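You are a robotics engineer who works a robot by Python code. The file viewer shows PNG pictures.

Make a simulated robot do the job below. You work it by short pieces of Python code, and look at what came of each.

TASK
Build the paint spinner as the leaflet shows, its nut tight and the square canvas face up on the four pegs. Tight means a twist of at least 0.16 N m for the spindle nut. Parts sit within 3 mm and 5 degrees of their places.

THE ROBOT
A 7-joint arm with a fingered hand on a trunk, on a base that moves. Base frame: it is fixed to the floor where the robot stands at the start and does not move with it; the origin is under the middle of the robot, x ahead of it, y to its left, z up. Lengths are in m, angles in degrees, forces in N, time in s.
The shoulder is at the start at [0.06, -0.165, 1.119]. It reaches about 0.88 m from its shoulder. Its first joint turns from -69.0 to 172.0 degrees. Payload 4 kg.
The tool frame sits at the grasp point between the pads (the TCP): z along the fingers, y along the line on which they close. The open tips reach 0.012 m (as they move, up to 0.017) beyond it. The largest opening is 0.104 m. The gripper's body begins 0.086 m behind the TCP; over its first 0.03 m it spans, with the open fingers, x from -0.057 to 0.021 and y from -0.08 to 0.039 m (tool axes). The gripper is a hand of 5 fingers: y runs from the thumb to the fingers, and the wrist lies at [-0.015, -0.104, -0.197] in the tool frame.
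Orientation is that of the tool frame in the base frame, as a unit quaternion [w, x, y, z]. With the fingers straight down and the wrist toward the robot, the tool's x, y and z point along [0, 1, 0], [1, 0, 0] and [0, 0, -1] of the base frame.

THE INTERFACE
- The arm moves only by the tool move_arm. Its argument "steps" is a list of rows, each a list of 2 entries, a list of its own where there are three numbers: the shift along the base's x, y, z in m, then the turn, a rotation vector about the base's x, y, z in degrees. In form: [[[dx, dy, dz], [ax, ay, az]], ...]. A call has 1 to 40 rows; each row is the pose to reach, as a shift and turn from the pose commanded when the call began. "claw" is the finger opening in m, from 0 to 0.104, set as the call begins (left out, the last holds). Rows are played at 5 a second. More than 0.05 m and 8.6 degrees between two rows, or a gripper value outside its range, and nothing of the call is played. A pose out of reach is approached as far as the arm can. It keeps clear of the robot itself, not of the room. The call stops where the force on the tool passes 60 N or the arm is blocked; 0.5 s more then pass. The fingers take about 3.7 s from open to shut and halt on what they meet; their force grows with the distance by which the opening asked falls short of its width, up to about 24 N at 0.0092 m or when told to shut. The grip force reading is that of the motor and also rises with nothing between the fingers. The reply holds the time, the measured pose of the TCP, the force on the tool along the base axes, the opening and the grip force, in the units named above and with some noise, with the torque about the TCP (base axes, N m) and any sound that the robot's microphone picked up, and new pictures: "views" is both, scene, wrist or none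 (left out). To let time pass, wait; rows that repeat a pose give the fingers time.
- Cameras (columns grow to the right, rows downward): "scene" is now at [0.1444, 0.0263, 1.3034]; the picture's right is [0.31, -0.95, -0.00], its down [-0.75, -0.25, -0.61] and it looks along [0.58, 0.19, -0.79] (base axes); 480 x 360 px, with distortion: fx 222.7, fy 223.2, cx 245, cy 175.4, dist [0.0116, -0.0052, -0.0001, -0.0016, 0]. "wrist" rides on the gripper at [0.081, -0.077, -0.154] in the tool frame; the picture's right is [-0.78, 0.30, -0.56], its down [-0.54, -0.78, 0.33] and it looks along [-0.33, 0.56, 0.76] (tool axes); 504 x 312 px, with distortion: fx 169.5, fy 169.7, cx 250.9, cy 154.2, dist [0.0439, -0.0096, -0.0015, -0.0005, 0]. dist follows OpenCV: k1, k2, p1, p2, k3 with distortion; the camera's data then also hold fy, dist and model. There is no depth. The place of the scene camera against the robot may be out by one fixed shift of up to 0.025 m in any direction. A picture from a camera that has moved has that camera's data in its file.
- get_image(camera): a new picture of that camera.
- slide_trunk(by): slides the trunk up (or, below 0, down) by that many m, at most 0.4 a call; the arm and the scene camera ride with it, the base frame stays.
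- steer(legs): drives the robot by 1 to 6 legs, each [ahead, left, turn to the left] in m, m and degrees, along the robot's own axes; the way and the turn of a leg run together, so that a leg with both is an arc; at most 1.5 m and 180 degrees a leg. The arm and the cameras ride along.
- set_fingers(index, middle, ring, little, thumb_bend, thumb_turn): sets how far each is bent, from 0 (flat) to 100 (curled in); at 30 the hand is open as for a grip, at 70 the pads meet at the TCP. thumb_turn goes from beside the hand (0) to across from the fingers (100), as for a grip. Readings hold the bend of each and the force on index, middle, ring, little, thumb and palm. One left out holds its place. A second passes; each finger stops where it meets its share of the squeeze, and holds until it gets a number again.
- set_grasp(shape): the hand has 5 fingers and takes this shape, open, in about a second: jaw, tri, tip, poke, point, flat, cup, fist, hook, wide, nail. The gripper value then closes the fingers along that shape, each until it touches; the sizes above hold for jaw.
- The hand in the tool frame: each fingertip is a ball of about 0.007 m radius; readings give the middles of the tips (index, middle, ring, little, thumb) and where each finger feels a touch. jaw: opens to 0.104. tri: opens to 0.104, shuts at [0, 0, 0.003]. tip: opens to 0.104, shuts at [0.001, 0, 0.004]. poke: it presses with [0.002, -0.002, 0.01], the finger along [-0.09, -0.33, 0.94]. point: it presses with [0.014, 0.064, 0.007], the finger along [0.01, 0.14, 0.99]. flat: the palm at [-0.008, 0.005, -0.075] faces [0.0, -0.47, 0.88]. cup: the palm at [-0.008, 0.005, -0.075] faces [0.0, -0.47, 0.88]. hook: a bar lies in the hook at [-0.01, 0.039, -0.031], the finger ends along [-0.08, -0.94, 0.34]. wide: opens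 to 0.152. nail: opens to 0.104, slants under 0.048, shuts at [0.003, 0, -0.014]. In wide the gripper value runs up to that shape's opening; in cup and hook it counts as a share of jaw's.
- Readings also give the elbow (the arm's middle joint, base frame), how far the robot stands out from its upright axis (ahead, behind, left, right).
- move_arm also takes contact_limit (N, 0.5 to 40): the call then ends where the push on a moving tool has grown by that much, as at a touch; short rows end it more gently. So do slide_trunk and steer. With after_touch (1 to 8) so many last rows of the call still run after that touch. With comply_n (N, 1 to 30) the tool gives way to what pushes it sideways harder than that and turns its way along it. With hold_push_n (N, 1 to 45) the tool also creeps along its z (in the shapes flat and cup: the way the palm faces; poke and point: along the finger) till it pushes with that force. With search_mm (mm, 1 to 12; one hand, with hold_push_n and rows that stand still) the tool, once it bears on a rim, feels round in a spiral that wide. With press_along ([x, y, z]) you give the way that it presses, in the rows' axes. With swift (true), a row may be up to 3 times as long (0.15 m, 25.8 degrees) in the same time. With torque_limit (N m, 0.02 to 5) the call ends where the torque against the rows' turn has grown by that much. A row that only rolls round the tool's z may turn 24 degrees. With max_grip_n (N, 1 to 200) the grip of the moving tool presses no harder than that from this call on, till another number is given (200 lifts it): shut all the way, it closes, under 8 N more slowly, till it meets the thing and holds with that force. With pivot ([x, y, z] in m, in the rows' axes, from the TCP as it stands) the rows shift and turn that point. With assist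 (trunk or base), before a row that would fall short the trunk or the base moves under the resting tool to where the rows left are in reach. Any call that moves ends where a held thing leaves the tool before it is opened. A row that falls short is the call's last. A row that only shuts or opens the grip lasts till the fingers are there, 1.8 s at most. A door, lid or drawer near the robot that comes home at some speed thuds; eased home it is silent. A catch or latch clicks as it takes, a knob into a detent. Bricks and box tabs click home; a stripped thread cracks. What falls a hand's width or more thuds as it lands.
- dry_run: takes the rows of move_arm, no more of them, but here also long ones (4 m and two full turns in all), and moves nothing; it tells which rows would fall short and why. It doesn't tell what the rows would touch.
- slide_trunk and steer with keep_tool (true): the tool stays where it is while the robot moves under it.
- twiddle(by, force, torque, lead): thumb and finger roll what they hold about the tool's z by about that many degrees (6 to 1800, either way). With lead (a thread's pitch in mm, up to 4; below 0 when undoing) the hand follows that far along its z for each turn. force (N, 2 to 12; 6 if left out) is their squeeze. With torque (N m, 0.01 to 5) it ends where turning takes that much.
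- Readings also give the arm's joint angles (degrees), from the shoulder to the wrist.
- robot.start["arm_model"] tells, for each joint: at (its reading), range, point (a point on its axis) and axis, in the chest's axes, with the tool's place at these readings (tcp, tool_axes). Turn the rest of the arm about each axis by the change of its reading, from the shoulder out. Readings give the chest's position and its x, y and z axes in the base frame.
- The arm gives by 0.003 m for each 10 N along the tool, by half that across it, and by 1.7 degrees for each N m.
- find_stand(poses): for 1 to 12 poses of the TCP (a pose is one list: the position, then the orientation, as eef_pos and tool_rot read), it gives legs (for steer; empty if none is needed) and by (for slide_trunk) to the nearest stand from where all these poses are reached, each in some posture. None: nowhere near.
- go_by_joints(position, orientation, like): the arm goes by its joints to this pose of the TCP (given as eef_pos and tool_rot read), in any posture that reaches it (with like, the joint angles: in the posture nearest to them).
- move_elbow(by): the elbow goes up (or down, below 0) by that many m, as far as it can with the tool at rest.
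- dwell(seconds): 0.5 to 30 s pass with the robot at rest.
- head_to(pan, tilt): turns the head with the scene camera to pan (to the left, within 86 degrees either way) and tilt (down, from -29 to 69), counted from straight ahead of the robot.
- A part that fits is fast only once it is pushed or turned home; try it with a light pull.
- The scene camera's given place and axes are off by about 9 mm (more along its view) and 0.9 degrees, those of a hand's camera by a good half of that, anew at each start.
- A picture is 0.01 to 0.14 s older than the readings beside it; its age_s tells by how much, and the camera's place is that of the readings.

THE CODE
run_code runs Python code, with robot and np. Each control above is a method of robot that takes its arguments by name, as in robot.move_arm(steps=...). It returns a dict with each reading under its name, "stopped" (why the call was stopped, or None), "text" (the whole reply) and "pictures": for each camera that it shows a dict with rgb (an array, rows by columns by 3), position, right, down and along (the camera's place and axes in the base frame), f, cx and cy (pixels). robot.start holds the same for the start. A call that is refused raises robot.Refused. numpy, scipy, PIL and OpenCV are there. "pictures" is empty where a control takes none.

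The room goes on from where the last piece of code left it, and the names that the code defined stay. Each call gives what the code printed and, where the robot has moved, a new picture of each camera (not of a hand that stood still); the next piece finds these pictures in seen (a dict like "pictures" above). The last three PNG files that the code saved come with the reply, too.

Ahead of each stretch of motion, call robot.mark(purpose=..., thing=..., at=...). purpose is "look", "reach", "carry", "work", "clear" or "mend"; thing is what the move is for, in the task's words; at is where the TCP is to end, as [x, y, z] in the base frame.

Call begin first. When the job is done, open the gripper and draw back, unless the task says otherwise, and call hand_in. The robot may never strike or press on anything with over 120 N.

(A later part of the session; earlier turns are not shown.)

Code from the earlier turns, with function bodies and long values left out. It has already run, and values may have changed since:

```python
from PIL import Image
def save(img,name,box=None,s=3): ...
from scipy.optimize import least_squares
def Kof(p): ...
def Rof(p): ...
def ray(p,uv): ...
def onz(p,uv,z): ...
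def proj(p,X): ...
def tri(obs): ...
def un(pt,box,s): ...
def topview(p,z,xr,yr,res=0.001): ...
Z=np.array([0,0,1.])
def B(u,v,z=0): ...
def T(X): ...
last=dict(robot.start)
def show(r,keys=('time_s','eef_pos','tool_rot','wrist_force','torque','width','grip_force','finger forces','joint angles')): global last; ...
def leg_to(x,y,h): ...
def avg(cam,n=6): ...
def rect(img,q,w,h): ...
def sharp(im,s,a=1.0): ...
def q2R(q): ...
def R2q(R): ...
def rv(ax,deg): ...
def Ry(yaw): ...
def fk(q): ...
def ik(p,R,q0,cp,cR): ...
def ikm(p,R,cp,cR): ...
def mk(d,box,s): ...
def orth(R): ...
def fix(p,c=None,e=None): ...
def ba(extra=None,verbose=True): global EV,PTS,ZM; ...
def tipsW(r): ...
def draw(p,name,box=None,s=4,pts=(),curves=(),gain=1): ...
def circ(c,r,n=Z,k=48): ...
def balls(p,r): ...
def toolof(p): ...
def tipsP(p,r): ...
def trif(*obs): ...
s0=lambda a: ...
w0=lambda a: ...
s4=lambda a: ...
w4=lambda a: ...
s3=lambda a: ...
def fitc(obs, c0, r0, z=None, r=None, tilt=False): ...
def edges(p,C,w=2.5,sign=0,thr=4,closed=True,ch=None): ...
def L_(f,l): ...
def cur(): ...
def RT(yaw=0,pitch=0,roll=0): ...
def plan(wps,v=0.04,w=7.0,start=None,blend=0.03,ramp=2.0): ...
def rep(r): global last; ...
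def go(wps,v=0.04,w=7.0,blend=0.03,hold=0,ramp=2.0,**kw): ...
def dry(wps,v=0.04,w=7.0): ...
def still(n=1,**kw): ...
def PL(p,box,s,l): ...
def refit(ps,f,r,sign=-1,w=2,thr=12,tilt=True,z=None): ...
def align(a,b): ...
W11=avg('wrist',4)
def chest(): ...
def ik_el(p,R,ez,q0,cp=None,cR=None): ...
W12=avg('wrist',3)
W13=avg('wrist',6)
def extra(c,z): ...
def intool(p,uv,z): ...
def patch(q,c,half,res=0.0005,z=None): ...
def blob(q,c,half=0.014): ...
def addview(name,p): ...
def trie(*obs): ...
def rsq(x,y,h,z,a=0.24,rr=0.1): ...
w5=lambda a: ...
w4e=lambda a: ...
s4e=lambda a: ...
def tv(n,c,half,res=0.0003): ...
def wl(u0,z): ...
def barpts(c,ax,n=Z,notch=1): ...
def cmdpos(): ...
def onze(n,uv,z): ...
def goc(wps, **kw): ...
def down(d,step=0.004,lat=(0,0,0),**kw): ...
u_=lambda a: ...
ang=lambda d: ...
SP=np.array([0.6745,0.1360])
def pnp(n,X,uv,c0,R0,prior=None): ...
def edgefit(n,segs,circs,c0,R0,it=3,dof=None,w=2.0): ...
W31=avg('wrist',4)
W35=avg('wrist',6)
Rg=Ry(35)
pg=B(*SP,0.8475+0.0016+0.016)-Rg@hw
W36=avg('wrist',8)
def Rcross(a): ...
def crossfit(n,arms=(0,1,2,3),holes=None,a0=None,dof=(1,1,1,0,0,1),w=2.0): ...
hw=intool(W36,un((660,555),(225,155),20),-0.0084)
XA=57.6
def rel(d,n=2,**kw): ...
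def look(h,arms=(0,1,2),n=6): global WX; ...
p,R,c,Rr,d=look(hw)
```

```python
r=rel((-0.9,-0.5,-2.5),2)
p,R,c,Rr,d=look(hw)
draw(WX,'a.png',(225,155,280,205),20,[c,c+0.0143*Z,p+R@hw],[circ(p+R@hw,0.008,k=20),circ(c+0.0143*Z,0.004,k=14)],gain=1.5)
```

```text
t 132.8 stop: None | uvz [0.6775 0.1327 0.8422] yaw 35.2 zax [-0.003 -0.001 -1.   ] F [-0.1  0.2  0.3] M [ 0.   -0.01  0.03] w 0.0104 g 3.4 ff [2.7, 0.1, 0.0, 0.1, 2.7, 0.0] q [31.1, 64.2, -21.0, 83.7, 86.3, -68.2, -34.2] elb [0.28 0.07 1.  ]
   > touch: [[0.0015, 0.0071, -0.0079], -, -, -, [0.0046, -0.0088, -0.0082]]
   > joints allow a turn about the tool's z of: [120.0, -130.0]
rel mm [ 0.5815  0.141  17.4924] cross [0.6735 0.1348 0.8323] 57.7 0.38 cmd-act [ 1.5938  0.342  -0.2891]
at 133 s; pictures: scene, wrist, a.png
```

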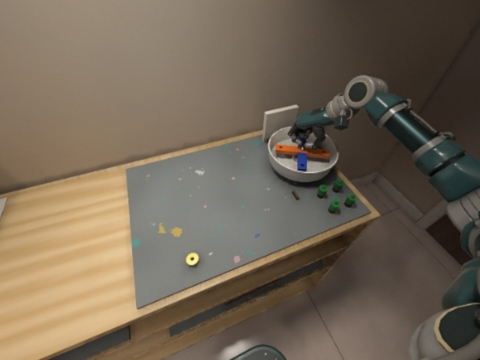

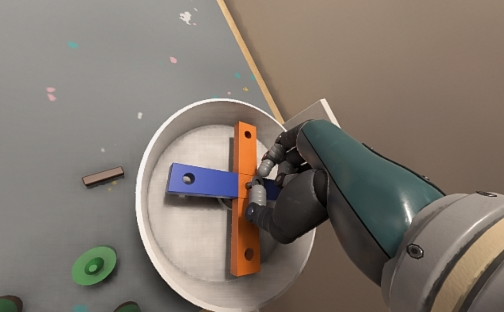

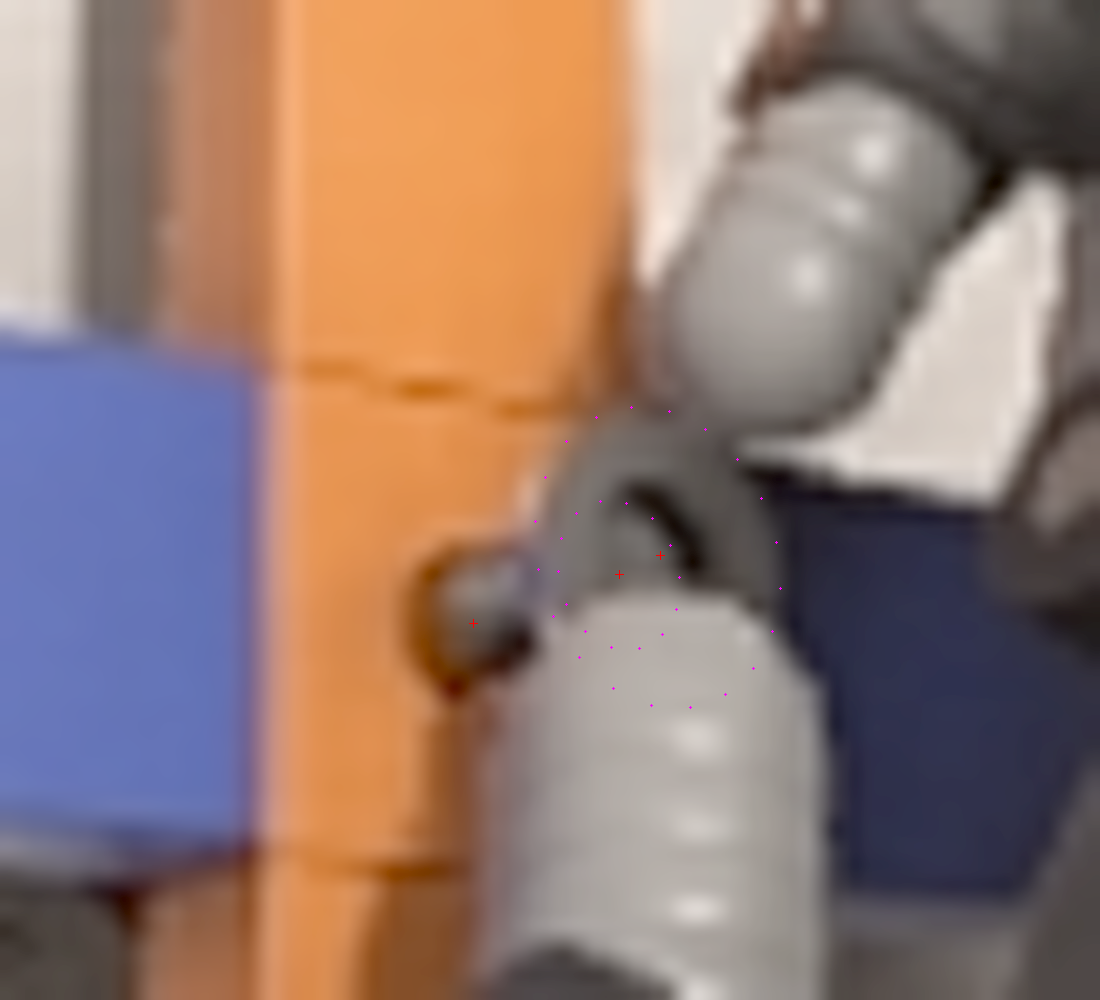

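```python
r=down(0.006,step=0.0012,lat=B(-0.0002,-0.0002),contact_limit=2)
p,R,c,Rr,d=look(hw)
draw(WX,'a.png',(225,155,280,205),20,[c,c+0.0143*Z,p+R@hw],[circ(p+R@hw,0.008,k=20),circ(c+0.0143*Z,0.004,k=14)],gain=1.5)
```

```text
t 134.2 stop: stopped in row 4: the force on the tool changed by as much as was asked; the commanded pose now lies on the row's line, as far along as the tool got | uvz [0.6772 0.1336 0.8401] yaw 35.2 zax [-0.004 -0.001 -1.   ] F [-0.3 -0.4  0.9] M [ 0.04  0.01 -0.02] w 0.0099 g 3.6 ff [2.1, 0.0, 0.0, 0.0, 2.9, 0.1] q [31.1, 63.9, -21.1, 83.5, 86.2, -68.1, -34.4] elb [0.28 0.07 0.99]
   > touch: [[0.0006, 0.0056, -0.008], -, -, -, [0.0018, -0.0093, -0.0082]]
   > joints allow a turn about the tool's z of: [120.0, -130.0]
   > stopped in row 4: the force on the tool changed by as much as was asked; the commanded pose now lies on the row's line, as far along as the tool got
rel mm [ 0.8868 -0.2161 14.2885] cross [0.6732 0.1362 0.8336] 57.6 0.37 cmd-act [ 1.2244 -0.9181 -0.3122]
at 134 s; pictures: scene, wrist, a.png
```

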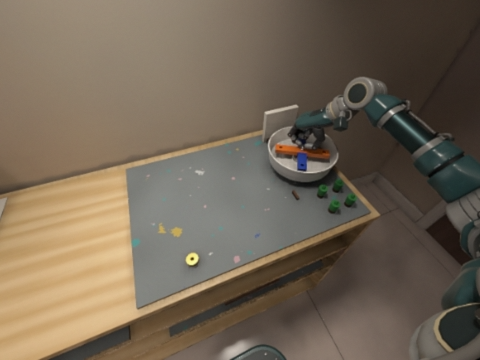

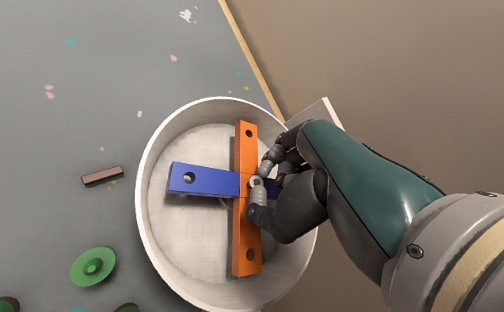

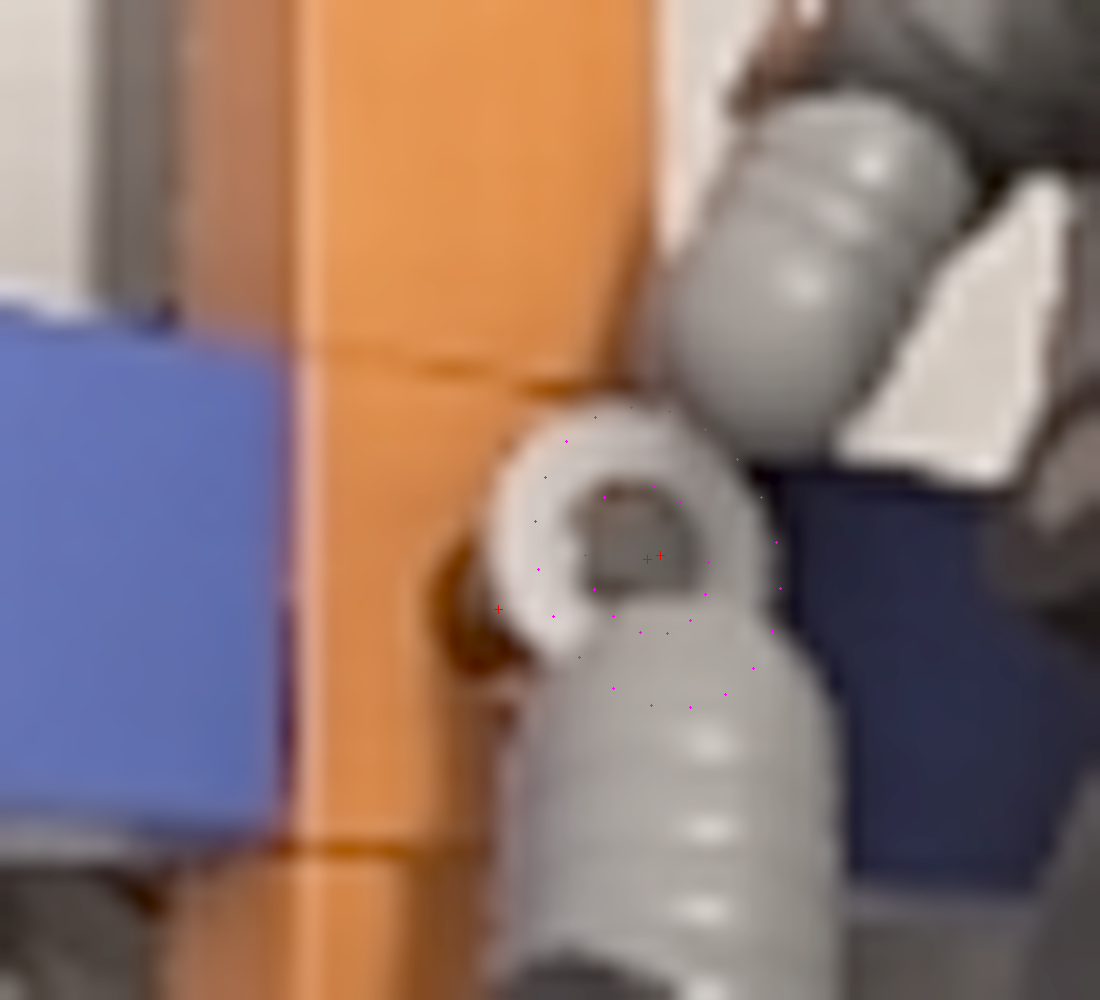

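```python
WX=avg('wrist',12);W37=WX;p,R=toolof(WX);c,Rr,e=crossfit('WX',(0,1,2))
q=fix(WX);bx=(225,155)
outer=np.array([un(a,bx,20) for a in [(486,530),(500,475),(548,422),(620,402),(690,428),(745,478),(775,555),(765,615),(502,600),(535,652)]])
inner=np.array([un(a,bx,20) for a in [(570,525),(595,490),(635,481),(578,585)]])
def fitw(outer,inner,x0,zp=-0.0088,zs=0.0015):
    def f(x):
        cc=p+R@x[:3];n=R@np.array([x[3],x[4],-1]);n/=np.linalg.norm(n);o=[]
        for uv,rr in ((outer,0.008),(inner,0.0042)):
            for a in uv:
                dd=ray(q,a);X=q['position']+dd*((cc-q['position'])@n/(dd@n));o.append((np.linalg.norm(X-cc)-rr)/0.0002)
        return np.r_[o,(x[2]-zp)/zs,x[4]/0.15]
    s=least_squares(f,x0,x_scale=[.001,.001,.001,.1,.1]);return s.x,s.cost
for t in (0.3,0.9):
    x,cost=fitw(outer,inner,[0.004,0,-0.009,t,0]);print(x[:3]*1e3,np.degrees(np.arctan(x[3:])),cost)
print('spindle top in tool',R.T@(c+0.0143*Z-p)*1e3,last['fingertips'])
draw(WX,'a.png',(243,168,271,196),36,gain=1.0)
SX=avg('scene',10);draw(SX,'b.png',(290,132,320,162),30)
```

```text
[ 4.6405 -1.9351 -9.4325] [13.8781 -2.1915] 10.190912134308975
[ 4.6405 -1.935  -9.4325] [13.8782 -2.1915] 10.19091213371798
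spindle top in tool [ 3.2628 -1.2706 -8.3938] [[0.0035, 0.0115, -0.014], [-0.0086, -0.0045, -0.0536], [-0.0253, -0.0061, -0.0607], [-0.0373, -0.0072, -0.0672], [0.0017, -0.0145, -0.0149]]
at 134 s; pictures: a.png, b.png
```

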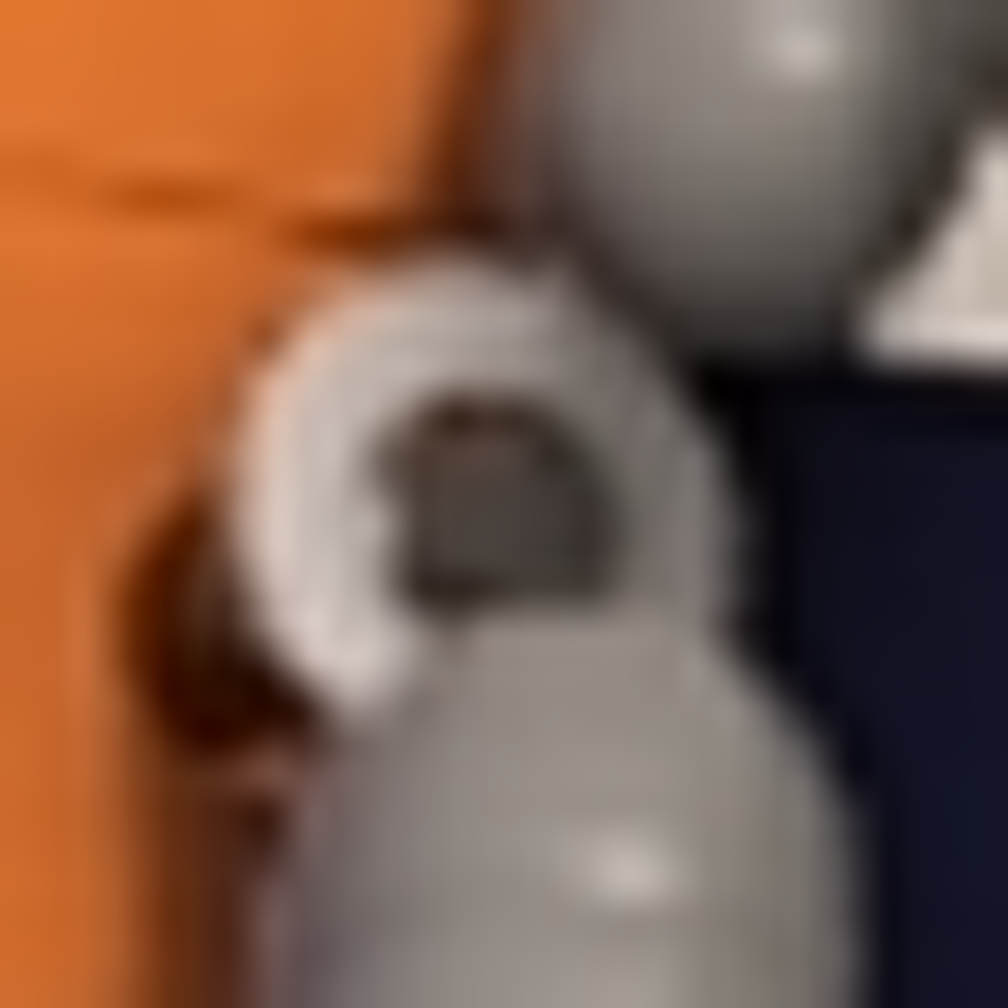

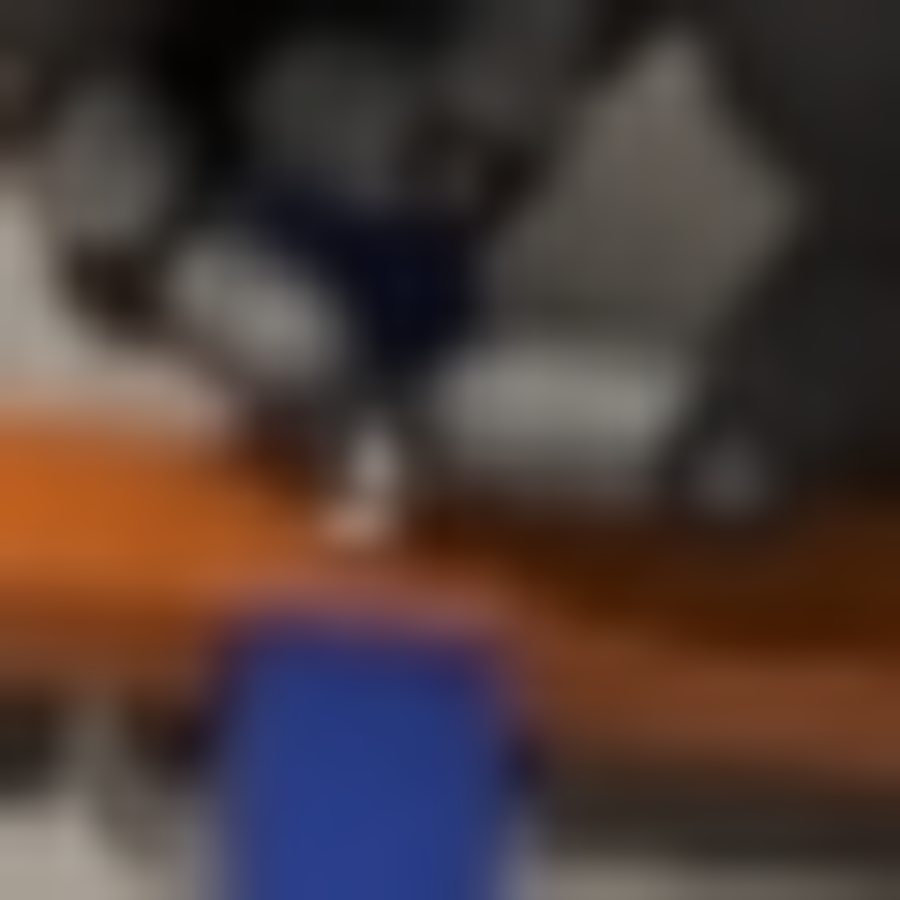

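```python
robot.mark(purpose='work',thing='washer on the spindle',at=(p-0.012*Z).tolist())
d=T(R@np.array([-1.3,0.5,0]));print(d)
r=rel(d,3)
hw2=np.array([0.0043,-0.0017,-0.0093])
p,R,c,Rr,d=look(hw2,n=10)
draw(WX,'a.png',(225,155,280,205),20,[c,c+0.0143*Z],[circ(c+0.0143*Z,0.004,k=14)],gain=1.5)
```

```text
[ 1.1566 -0.7761 -0.0054]
t 135.2 stop: None | uvz [0.6801 0.1325 0.839 ] yaw 35.2 zax [-0.004 -0.001 -1.   ] F [-2.1 -1.7  0.1] M [0.03 0.02 0.03] w 0.0095 g 2.8 ff [1.6, 0.0, 0.1, 0.1, 3.6, 0.0] q [31.5, 63.6, -21.2, 82.8, 86.1, -68.3, -34.8] elb [0.28 0.07 1.  ]
   > touch: [[0.0034, 0.006, -0.0078], -, -, -, [0.0039, -0.0095, -0.0078]]
   > joints allow a turn about the tool's z of: [120.0, -120.0]
rel mm [ 0.6633 -0.4519 15.129 ] cross [0.6744 0.1358 0.8336] 57.7 0.36 cmd-act [-0.3216 -0.4193 -0.3276]
at 135 s; pictures: scene, wrist, a.png
```

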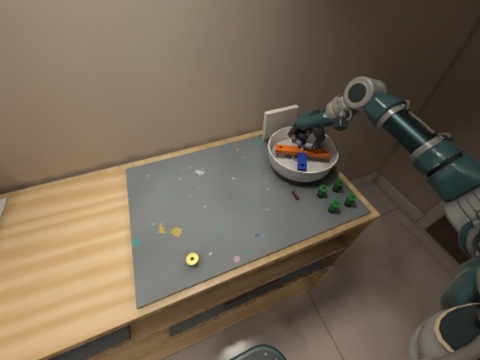

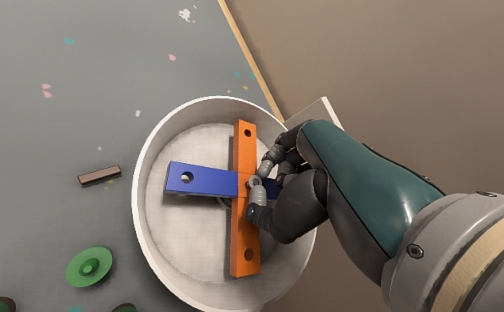

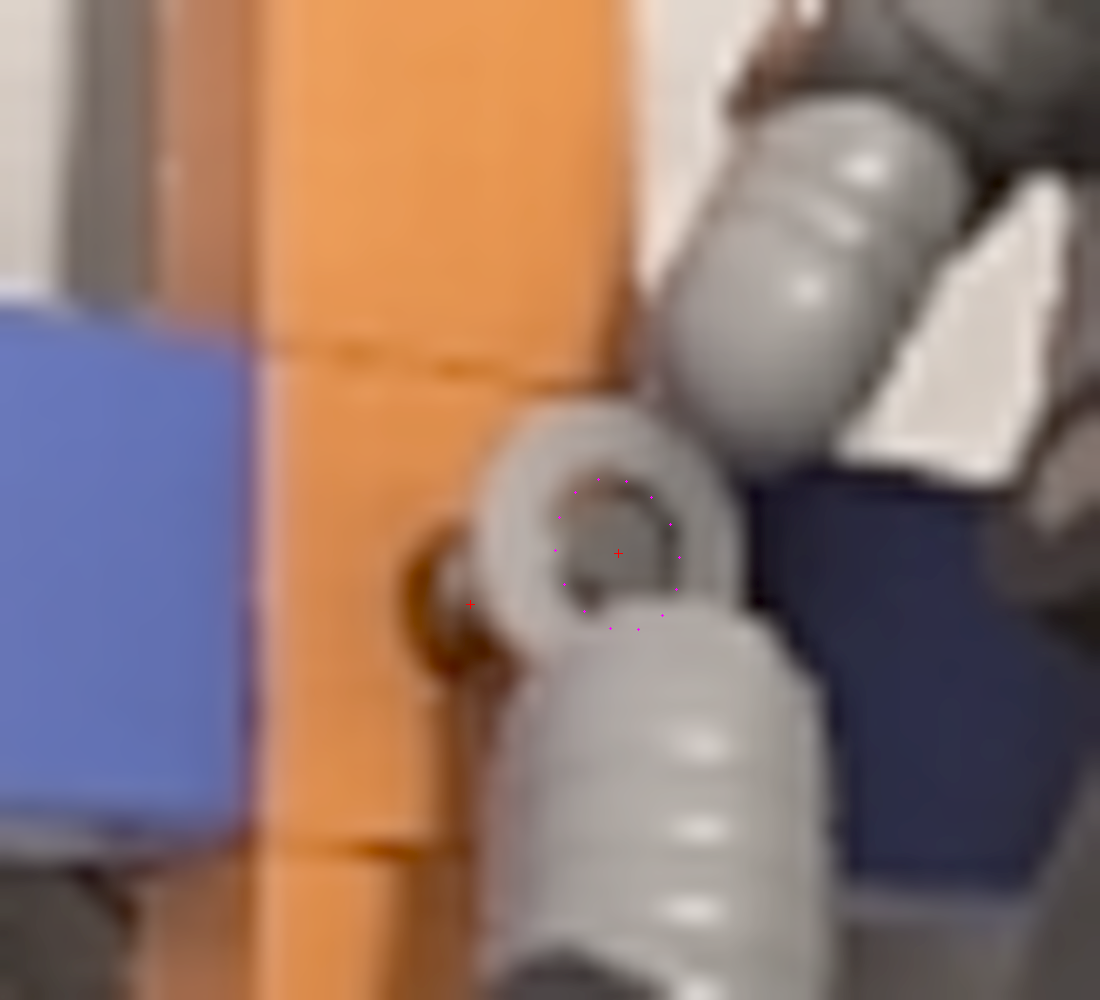

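```python
lat=R@np.array([0.0002,-0.0006,0])
r=rep(robot.move_arm(steps=[[(lat-Z*z).tolist(),[0,0,0]] for z in (0.0002,0.001,0.002,0.003)]))
p,R,c,Rr,d=look(hw2,n=10)
draw(WX,'a.png',(225,155,280,205),20,[c,c+0.0143*Z],[circ(c+0.0143*Z,0.004,k=14)],gain=1.5)
```

```text
t 136.3 stop: None | uvz [0.6791 0.1326 0.8371] yaw 35.2 zax [-0.003 -0.001 -1.   ] F [ 0.2 -1.2  0.8] M [ 0.    0.02 -0.01] w 0.0091 g 3.6 ff [2.1, 0.0, 0.0, 0.1, 2.7, 0.0] q [31.1, 63.6, -21.1, 83.0, 86.1, -68.0, -34.8] elb [0.28 0.07 0.99]
   > touch: [[0.0029, 0.0066, -0.0074], -, -, -, [0.0026, -0.0085, -0.0064]]
   > joints allow a turn about the tool's z of: [120.0, -130.0]
rel mm [ 0.323  -0.381  13.2342] cross [0.6753 0.136  0.8331] 57.6 0.38 cmd-act [-1.4469 -0.8975 -1.0449]
at 136 s; pictures: scene, wrist, a.png
```

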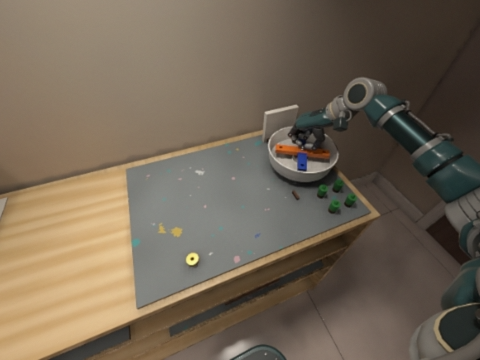

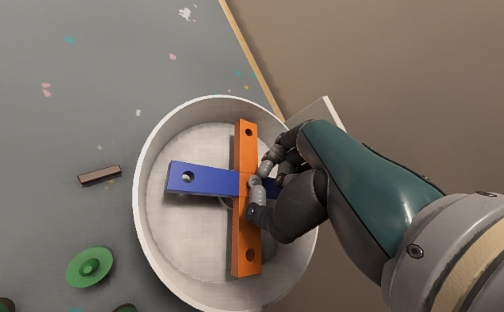

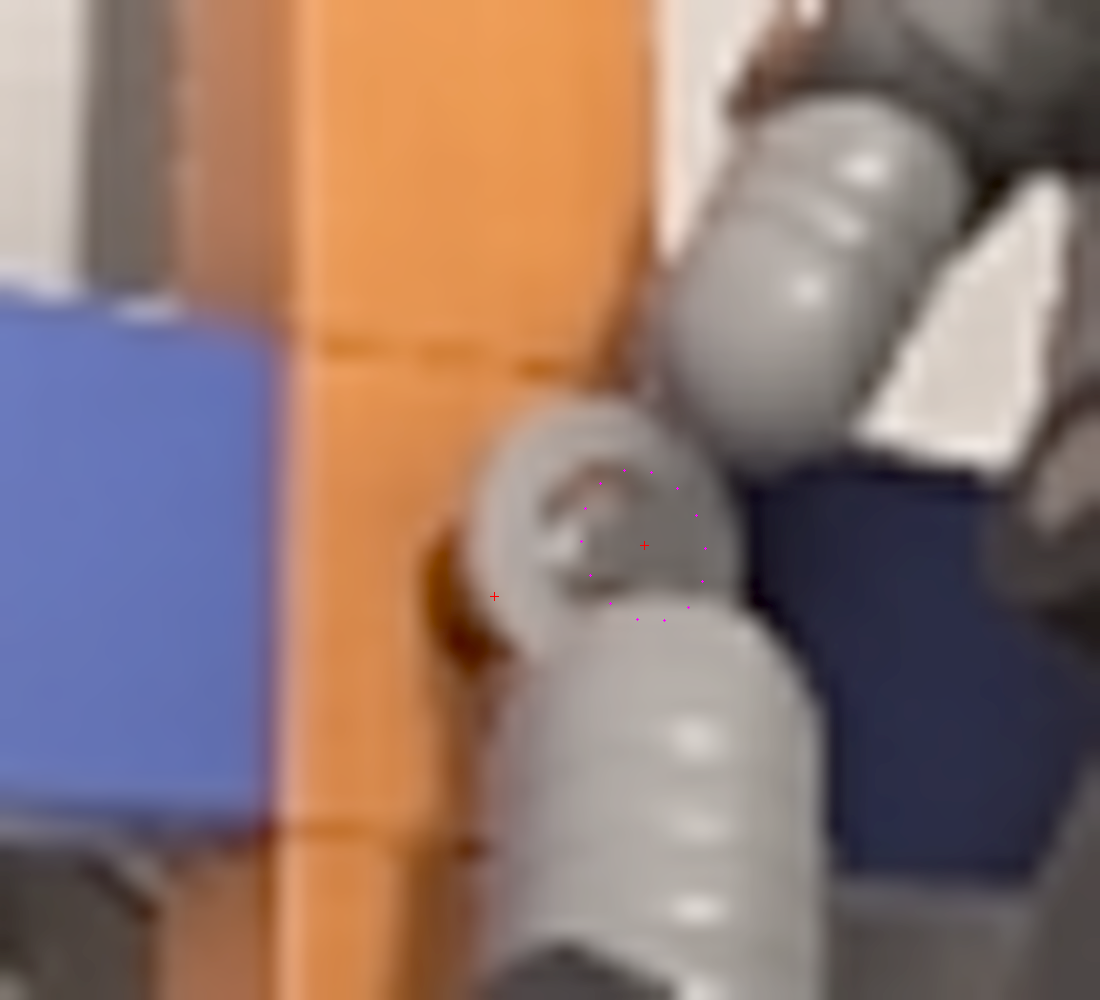

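```python
r=down(0.0085,step=0.002,lat=R@np.array([0.0003,-0.0002,0]),contact_limit=3)
p,R,c,Rr,d=look(hw2,n=6)
draw(WX,'a.png',(225,155,280,205),20,[c,c+0.0143*Z],[circ(c+0.0016*Z,0.008,k=24)],gain=1.5)
```

```text
t 138.0 stop: stopped in row 5: the force on the tool changed by as much as was asked; the commanded pose now lies on the row's line, as far along as the tool got | uvz [0.6773 0.133  0.8311] yaw 35.2 zax [-0.004 -0.001 -1.   ] F [ 0.6 -1.1  1.6] M [-0.01  0.04 -0.02] w 0.0091 g 5.3 ff [4.5, 0.0, 0.1, 0.1, 4.1, 0.0] q [30.1, 63.6, -21.0, 82.8, 86.1, -67.2, -35.3] elb [0.28 0.07 0.99]
   > touch: [[0.0026, 0.0075, -0.0081], -, -, -, [0.002, -0.008, -0.0078]]
   > joints allow a turn about the tool's z of: [200.0, -130.0]
   > stopped in row 5: the force on the tool changed by as much as was asked; the commanded pose now lies on the row's line, as far along as the tool got
rel mm [-1.2712 -0.9453  5.6703] cross [0.6747 0.1362 0.8344] 57.7 0.43 cmd-act [ 0.0345 -0.2937 -2.0167]
at 138 s; pictures: scene, wrist, a.png
```

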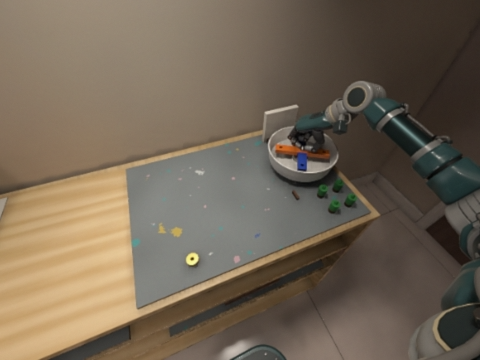

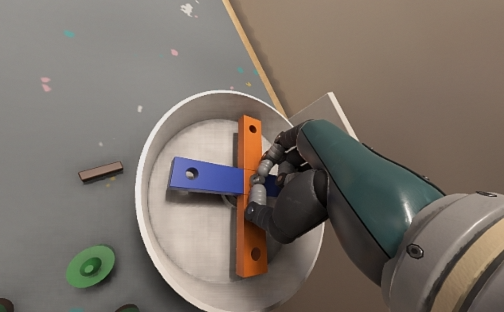

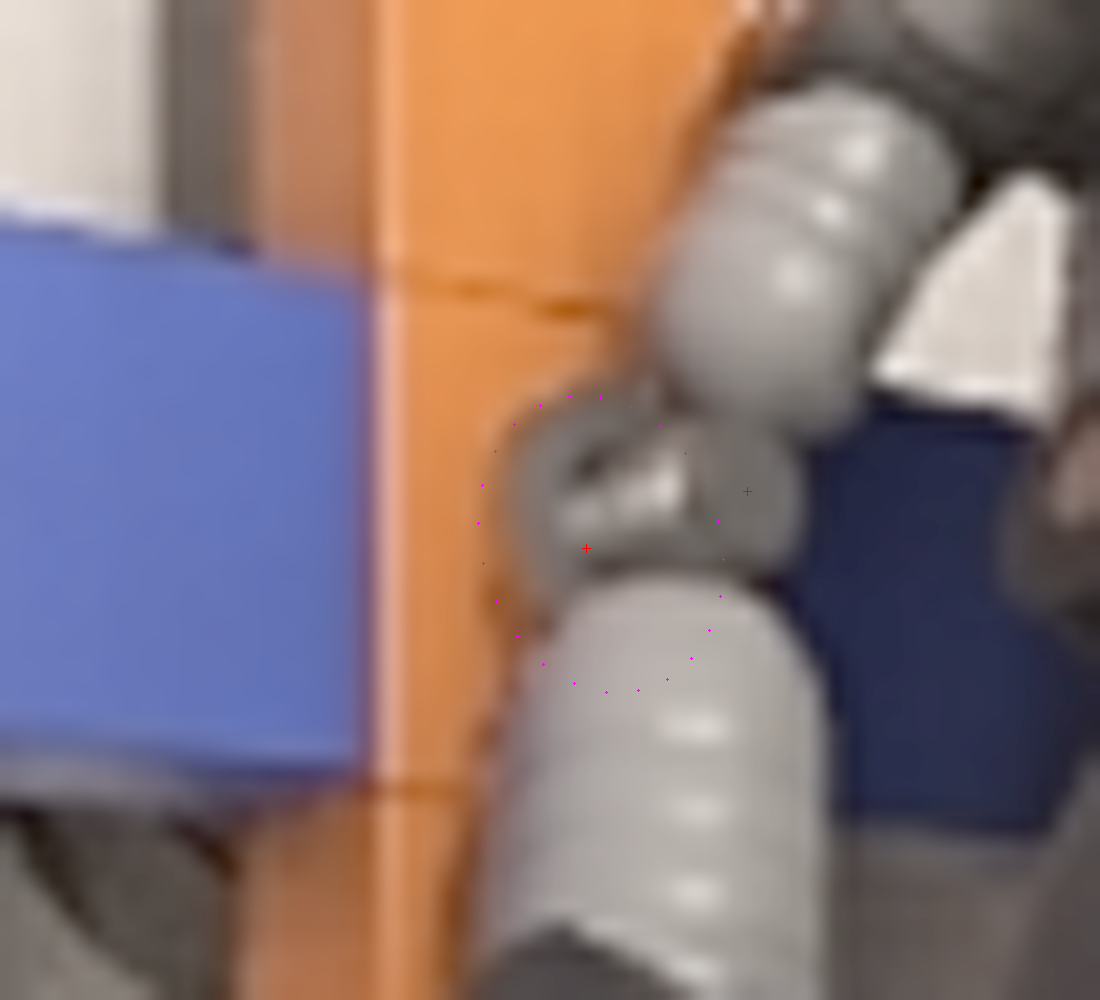

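```python
robot.mark(purpose='clear',thing='washer',at=(p+0.055*Z).tolist())
r=rep(robot.move_arm(steps=[[[0,0,0.001],[0,0,0]]]*4,claw=0.027))
r=goc([(p+0.055*Z,None)],v=0.025)
W38=avg('wrist',8);c,Rr,e=crossfit('W38',(0,1,2));print(T(c),ang(T(Rr[:,0])))
draw(W38,'a.png',(210,165,260,215),20,[c+0.0143*Z],[circ(c+0.0016*Z,0.008,k=24)],gain=1.2)
fn=refit([W11,W12,W13],((0.5015,0.5330,0.782),0.015,(0,0,1)),None,sign=-1,thr=6,tilt=False);print('nut',fn)
cs=[circ(B(*fn[0]),fn[1],k=24),circ(B(*fn[0][:2],ZM),fn[1],k=24)]
draw(W12,'b.png',(250,265,300,312),16,[],cs,gain=1.4);draw(W31,'c.png',(130,280,200,312),14,[],cs,gain=1.4)
```

```text
t 139.3 stop: None | uvz [0.6772 0.1334 0.8313] yaw 35.2 zax [-0.004 -0.001 -1.   ] F [-0.  -0.2 -0.1] M [-0.03  0.    0.01] w 0.0276 g 0.0 ff [0.0, 0.0, 0.0, 0.0, 0.1, 0.0] q [30.3, 63.6, -21.0, 82.8, 86.2, -67.3, -35.4] elb [0.28 0.07 0.99]
   > mean force: [-0.03, -0.06, 0.15]
   > joints allow a turn about the tool's z of: [200.0, -130.0]
t 140.6 stop: None | uvz [0.6773 0.1338 0.8876] yaw 35.2 zax [-0.003 -0.001 -1.   ] F [ 0.4 -0.4 -0.7] M [-0.01 -0.03  0.  ] w 0.0279 g 0.0 ff [0.0, 0.1, 0.1, 0.1, 0.0, 0.0] q [35.7, 65.3, -20.2, 85.0, 86.8, -73.4, -31.7] elb [0.28 0.06 1.01]
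   > joints allow a turn about the tool's z of: [200.0, -130.0]
[0.6741 0.1362 0.8342] 57.740704776973665
nut (array([0.5019, 0.5293, 0.7777]), np.float64(0.014025510901836784), array([0., 0., 1.]), np.float64(0.3759373992501457))
at 141 s; pictures: scene, wrist, a.png, b.png, c.png
```

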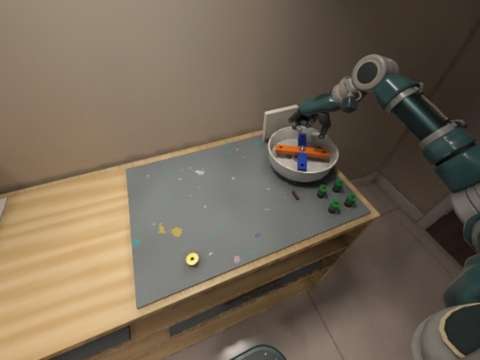

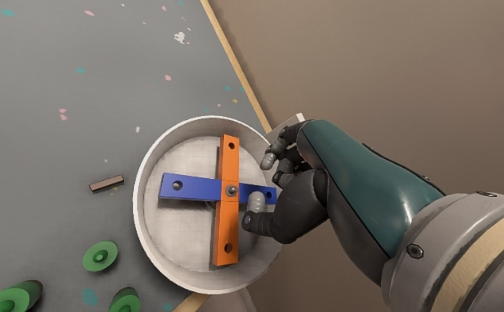

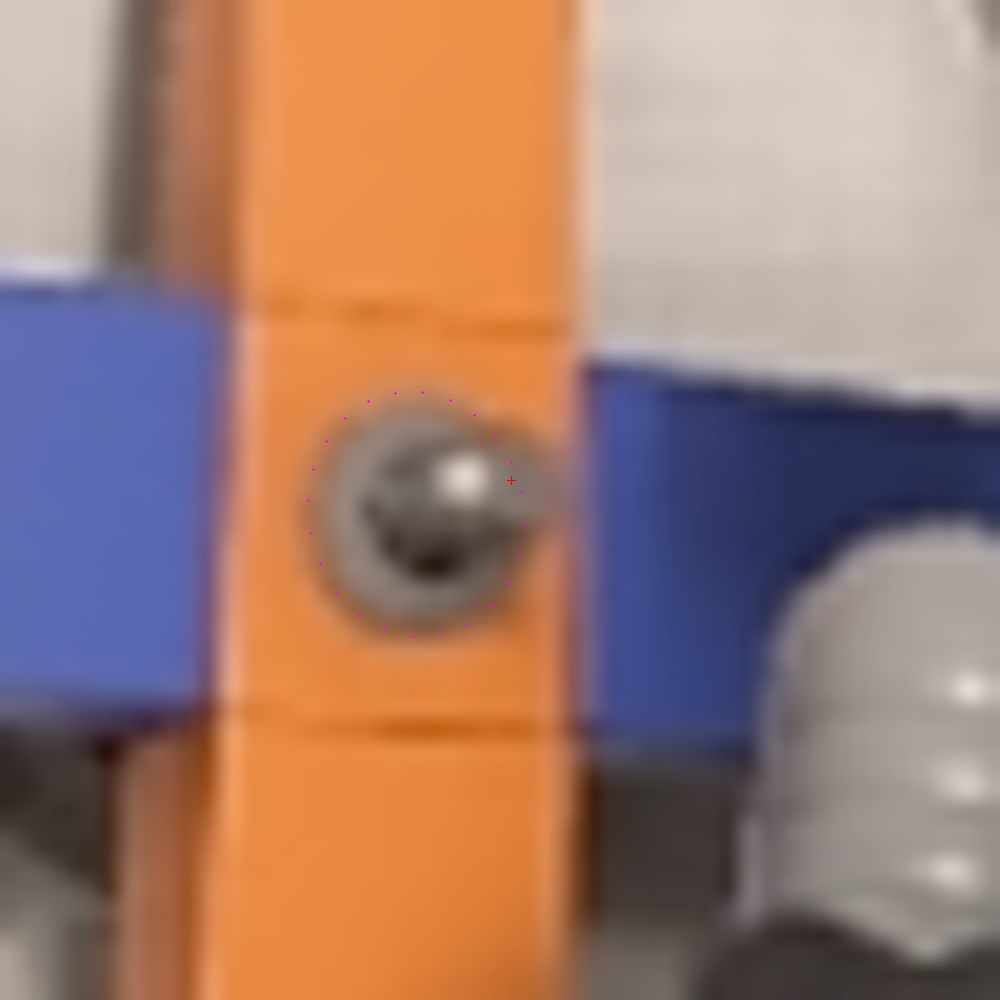

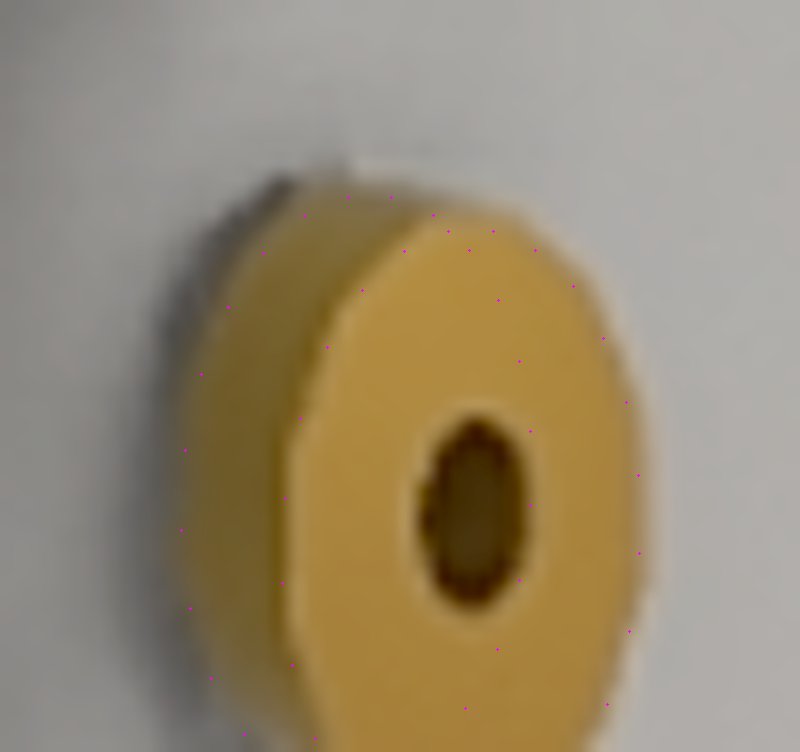

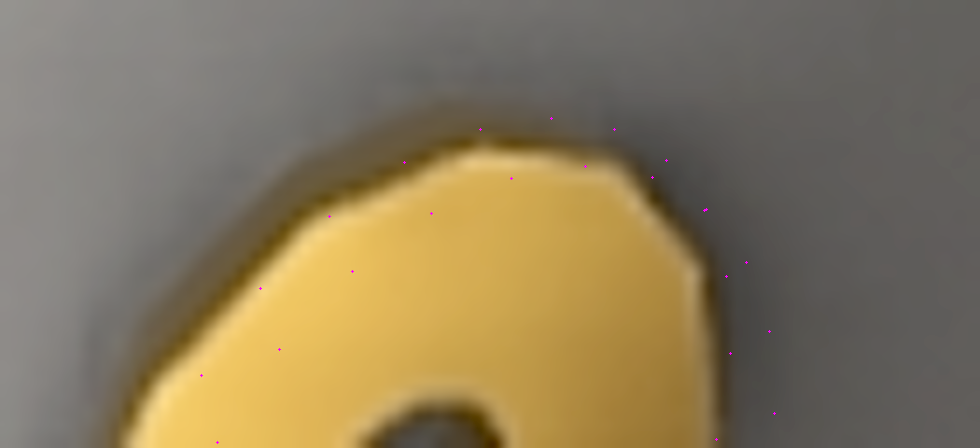

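```python
o=[('W12',un((474,513),(250,265),16)),('W11',un((621,1145),(100,0),4)),('W4',un((53,520),(0,0),3)),('S4',un((511,942),(90,70),5))]
print(trie(*o))
vs=np.array([onze('W31',un(a,(130,280),14),0.779) for a in [(150,375),(310,215),(478,145),(618,160),(705,265)]]);print(vs)
for a,b in zip(vs[:-1],vs[1:]): print(ang(b-a)%30,np.linalg.norm(b-a))
Image.fromarray(np.hstack([tv(n,(0.501,0.531,0.779),0.025,0.00012) for n in ('W11','W13','W31')])).save('b.png')
dry([(B(0.60,0.35,0.89),Ry(30)),(B(0.501,0.531,0.82),Ry(30)),(B(0.501,0.531,0.78),Ry(30))])
```

```text
(array([0.5005, 0.5336, 0.783 ]), [array([-0. ,  1.1]), array([-0.1, -0.5]), array([ 0.2, -0.1]), array([-0.1, -0. ])])
[[0.4948 0.5469 0.779 ]
 [0.5023 0.5473 0.779 ]
 [0.509  0.544  0.779 ]
 [0.5135 0.5382 0.779 ]
 [0.5143 0.5307 0.779 ]]
3.549362071273997 0.00754282999684296
3.737014219692977 0.007466095857405996
7.3674738468765995 0.007339442333667212
6.611960941671086 0.007515280301102371
15 every row is in reach
fingertips at the last pose, as now bent (base frame): [[0.647, 0.381, 0.793], [0.626, 0.365, 0.826], [0.626, 0.348, 0.835], [0.627, 0.336, 0.841], [0.606, 0.371, 0.794]]
at 141 s; pictures: scene, wrist, b.png
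```

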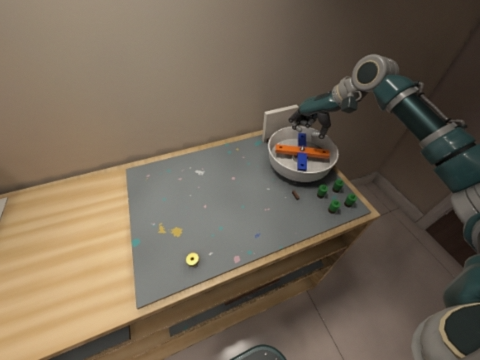

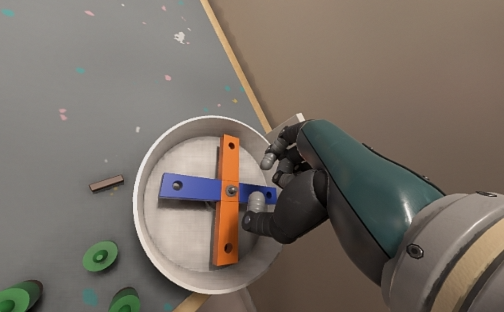

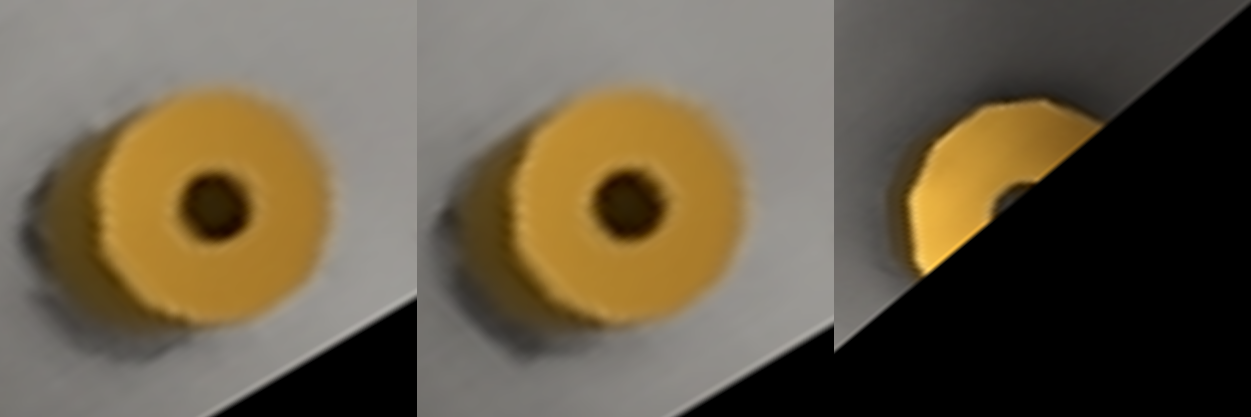

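```python
nu=np.array([0.5003,0.5330]);Rg=Ry(35)
robot.mark(purpose='reach',thing='spindle nut',at=B(*nu,0.781).tolist())
r=rep(robot.set_grasp(shape='tip'))
r=goc([(B(0.58,0.36,0.885),Rg),(B(*nu,0.812),Rg)],claw=0.042,blend=0.06);print(r['fingertips'])
W39=avg('wrist',5);print(addview('W39',W39),T(toolof(W39)[0]),T(cmdpos()))
fn=refit([W39],((*nu,0.7815),0.0139,(0,0,1)),None,sign=-1,thr=6,tilt=False,z=0.7815);print(fn)
draw(W39,'a.png',(205,140,295,230),11,[],[circ(B(*fn[0]),fn[1],k=24),circ(B(*fn[0][:2],ZM),fn[1],k=24)],gain=1.3)
```

```text
t 141.5 stop: None | uvz [0.6772 0.1336 0.8872] yaw 35.2 zax [-0.004 -0.001 -1.   ] F [-0.1  0.5  0.1] M [0.02 0.01 0.01] w 0.0952 g 0.1 ff [0.0, 0.0, 0.1, 0.0, 0.0, 0.0] q [35.6, 65.3, -20.2, 85.0, 86.8, -73.4, -31.8] elb [0.28 0.06 1.01]
t 145.5 stop: None | uvz [0.5002 0.5337 0.8108] yaw 35.2 zax [-0.004 -0.001 -1.   ] F [0.2 0.6 0.8] M [-0.02  0.02  0.  ] w 0.0428 g 0.0 ff [0.0, 0.0, 0.0, 0.0, 0.0, 0.0] q [27.9, 34.6, -51.3, 137.4, 27.7, -88.1, 34.3] elb [0.33 0.19 0.87]
   > joints allow a turn about the tool's z of: [40.0, -240.0]
[[0.0001, 0.028, 0.0034], [-0.0095, -0.0045, -0.0473], [-0.0246, -0.0071, -0.0547], [-0.0357, -0.0086, -0.0625], [0.0004, -0.0296, 0.0032]]
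['a2'] [0.5006 0.5338 0.8102] [0.5004 0.5332 0.8118]
(array([0.5011, 0.5341, 0.7815]), np.float64(0.01355726222611501), array([0., 0., 1.]), np.float64(0.2271555459107521))
at 146 s; pictures: scene, wrist, a.png
```

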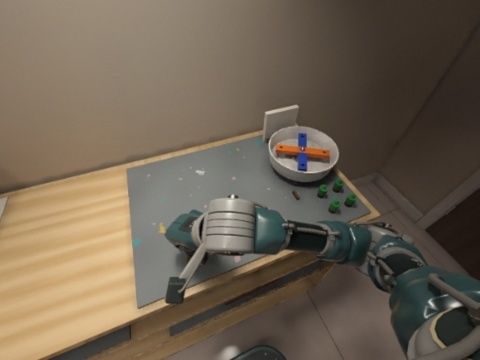

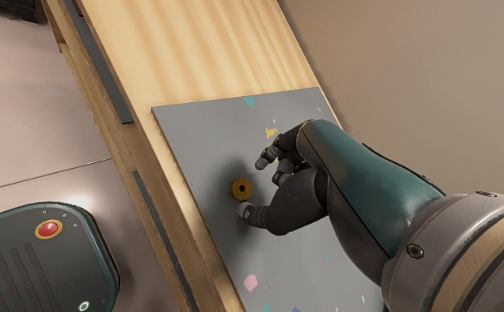

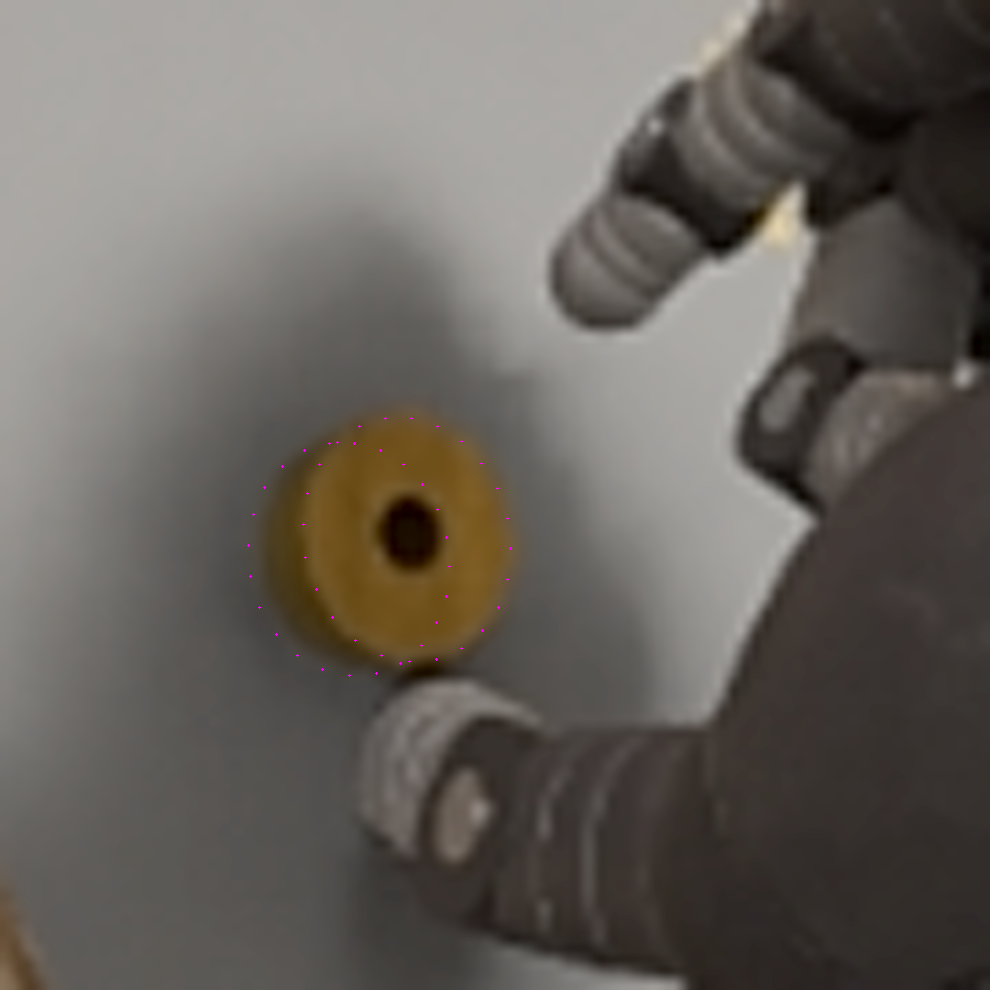

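```python
nu=np.array([0.5017,0.5333])
r=goc([(B(*nu,0.7835)-Rg@[0.0005,-0.001,0],Rg)],v=0.012)
W40=avg('wrist',5);p,R=toolof(W40);print(T(p),T(cmdpos()))
zz=(p[2]+r['eef_pos'][2])/2-0.7783
fn=refit([W40],((*nu,0.7783),0.0139,(0,0,1)),None,sign=-1,thr=4,tilt=False,z=p[2]-zz,w=3);print(fn,R.T@(B(*fn[0])-p))
draw(W40,'a.png',(215,140,295,225),12,[],[circ(B(*fn[0]),fn[1],k=24),circ(B(*fn[0])-0.01*Z,fn[1],k=24)],gain=1.3)
```

```text
t 147.1 stop: None | uvz [0.5032 0.534  0.7831] yaw 35.2 zax [ 0.005 -0.004 -1.   ] F [ 0.4 -0.3 -0.9] M [-0.01  0.01  0.01] w 0.0428 g 0.0 ff [0.0, 0.0, 0.1, 0.0, 0.1, 0.0] q [24.9, 35.5, -53.0, 134.6, 24.0, -82.9, 33.1] elb [0.32 0.18 0.86]
   > joints allow a turn about the tool's z of: [70.0, -240.0]
[0.5033 0.534  0.7832] [0.5027 0.5336 0.7833]
(array([0.5028, 0.5447, 0.7783]), np.float64(0.02503947520186314), array([0., 0., 1.]), np.float64(0.4503067542296748)) [0.0091 0.0058 0.0048]
at 147 s; pictures: scene, wrist, a.png
```

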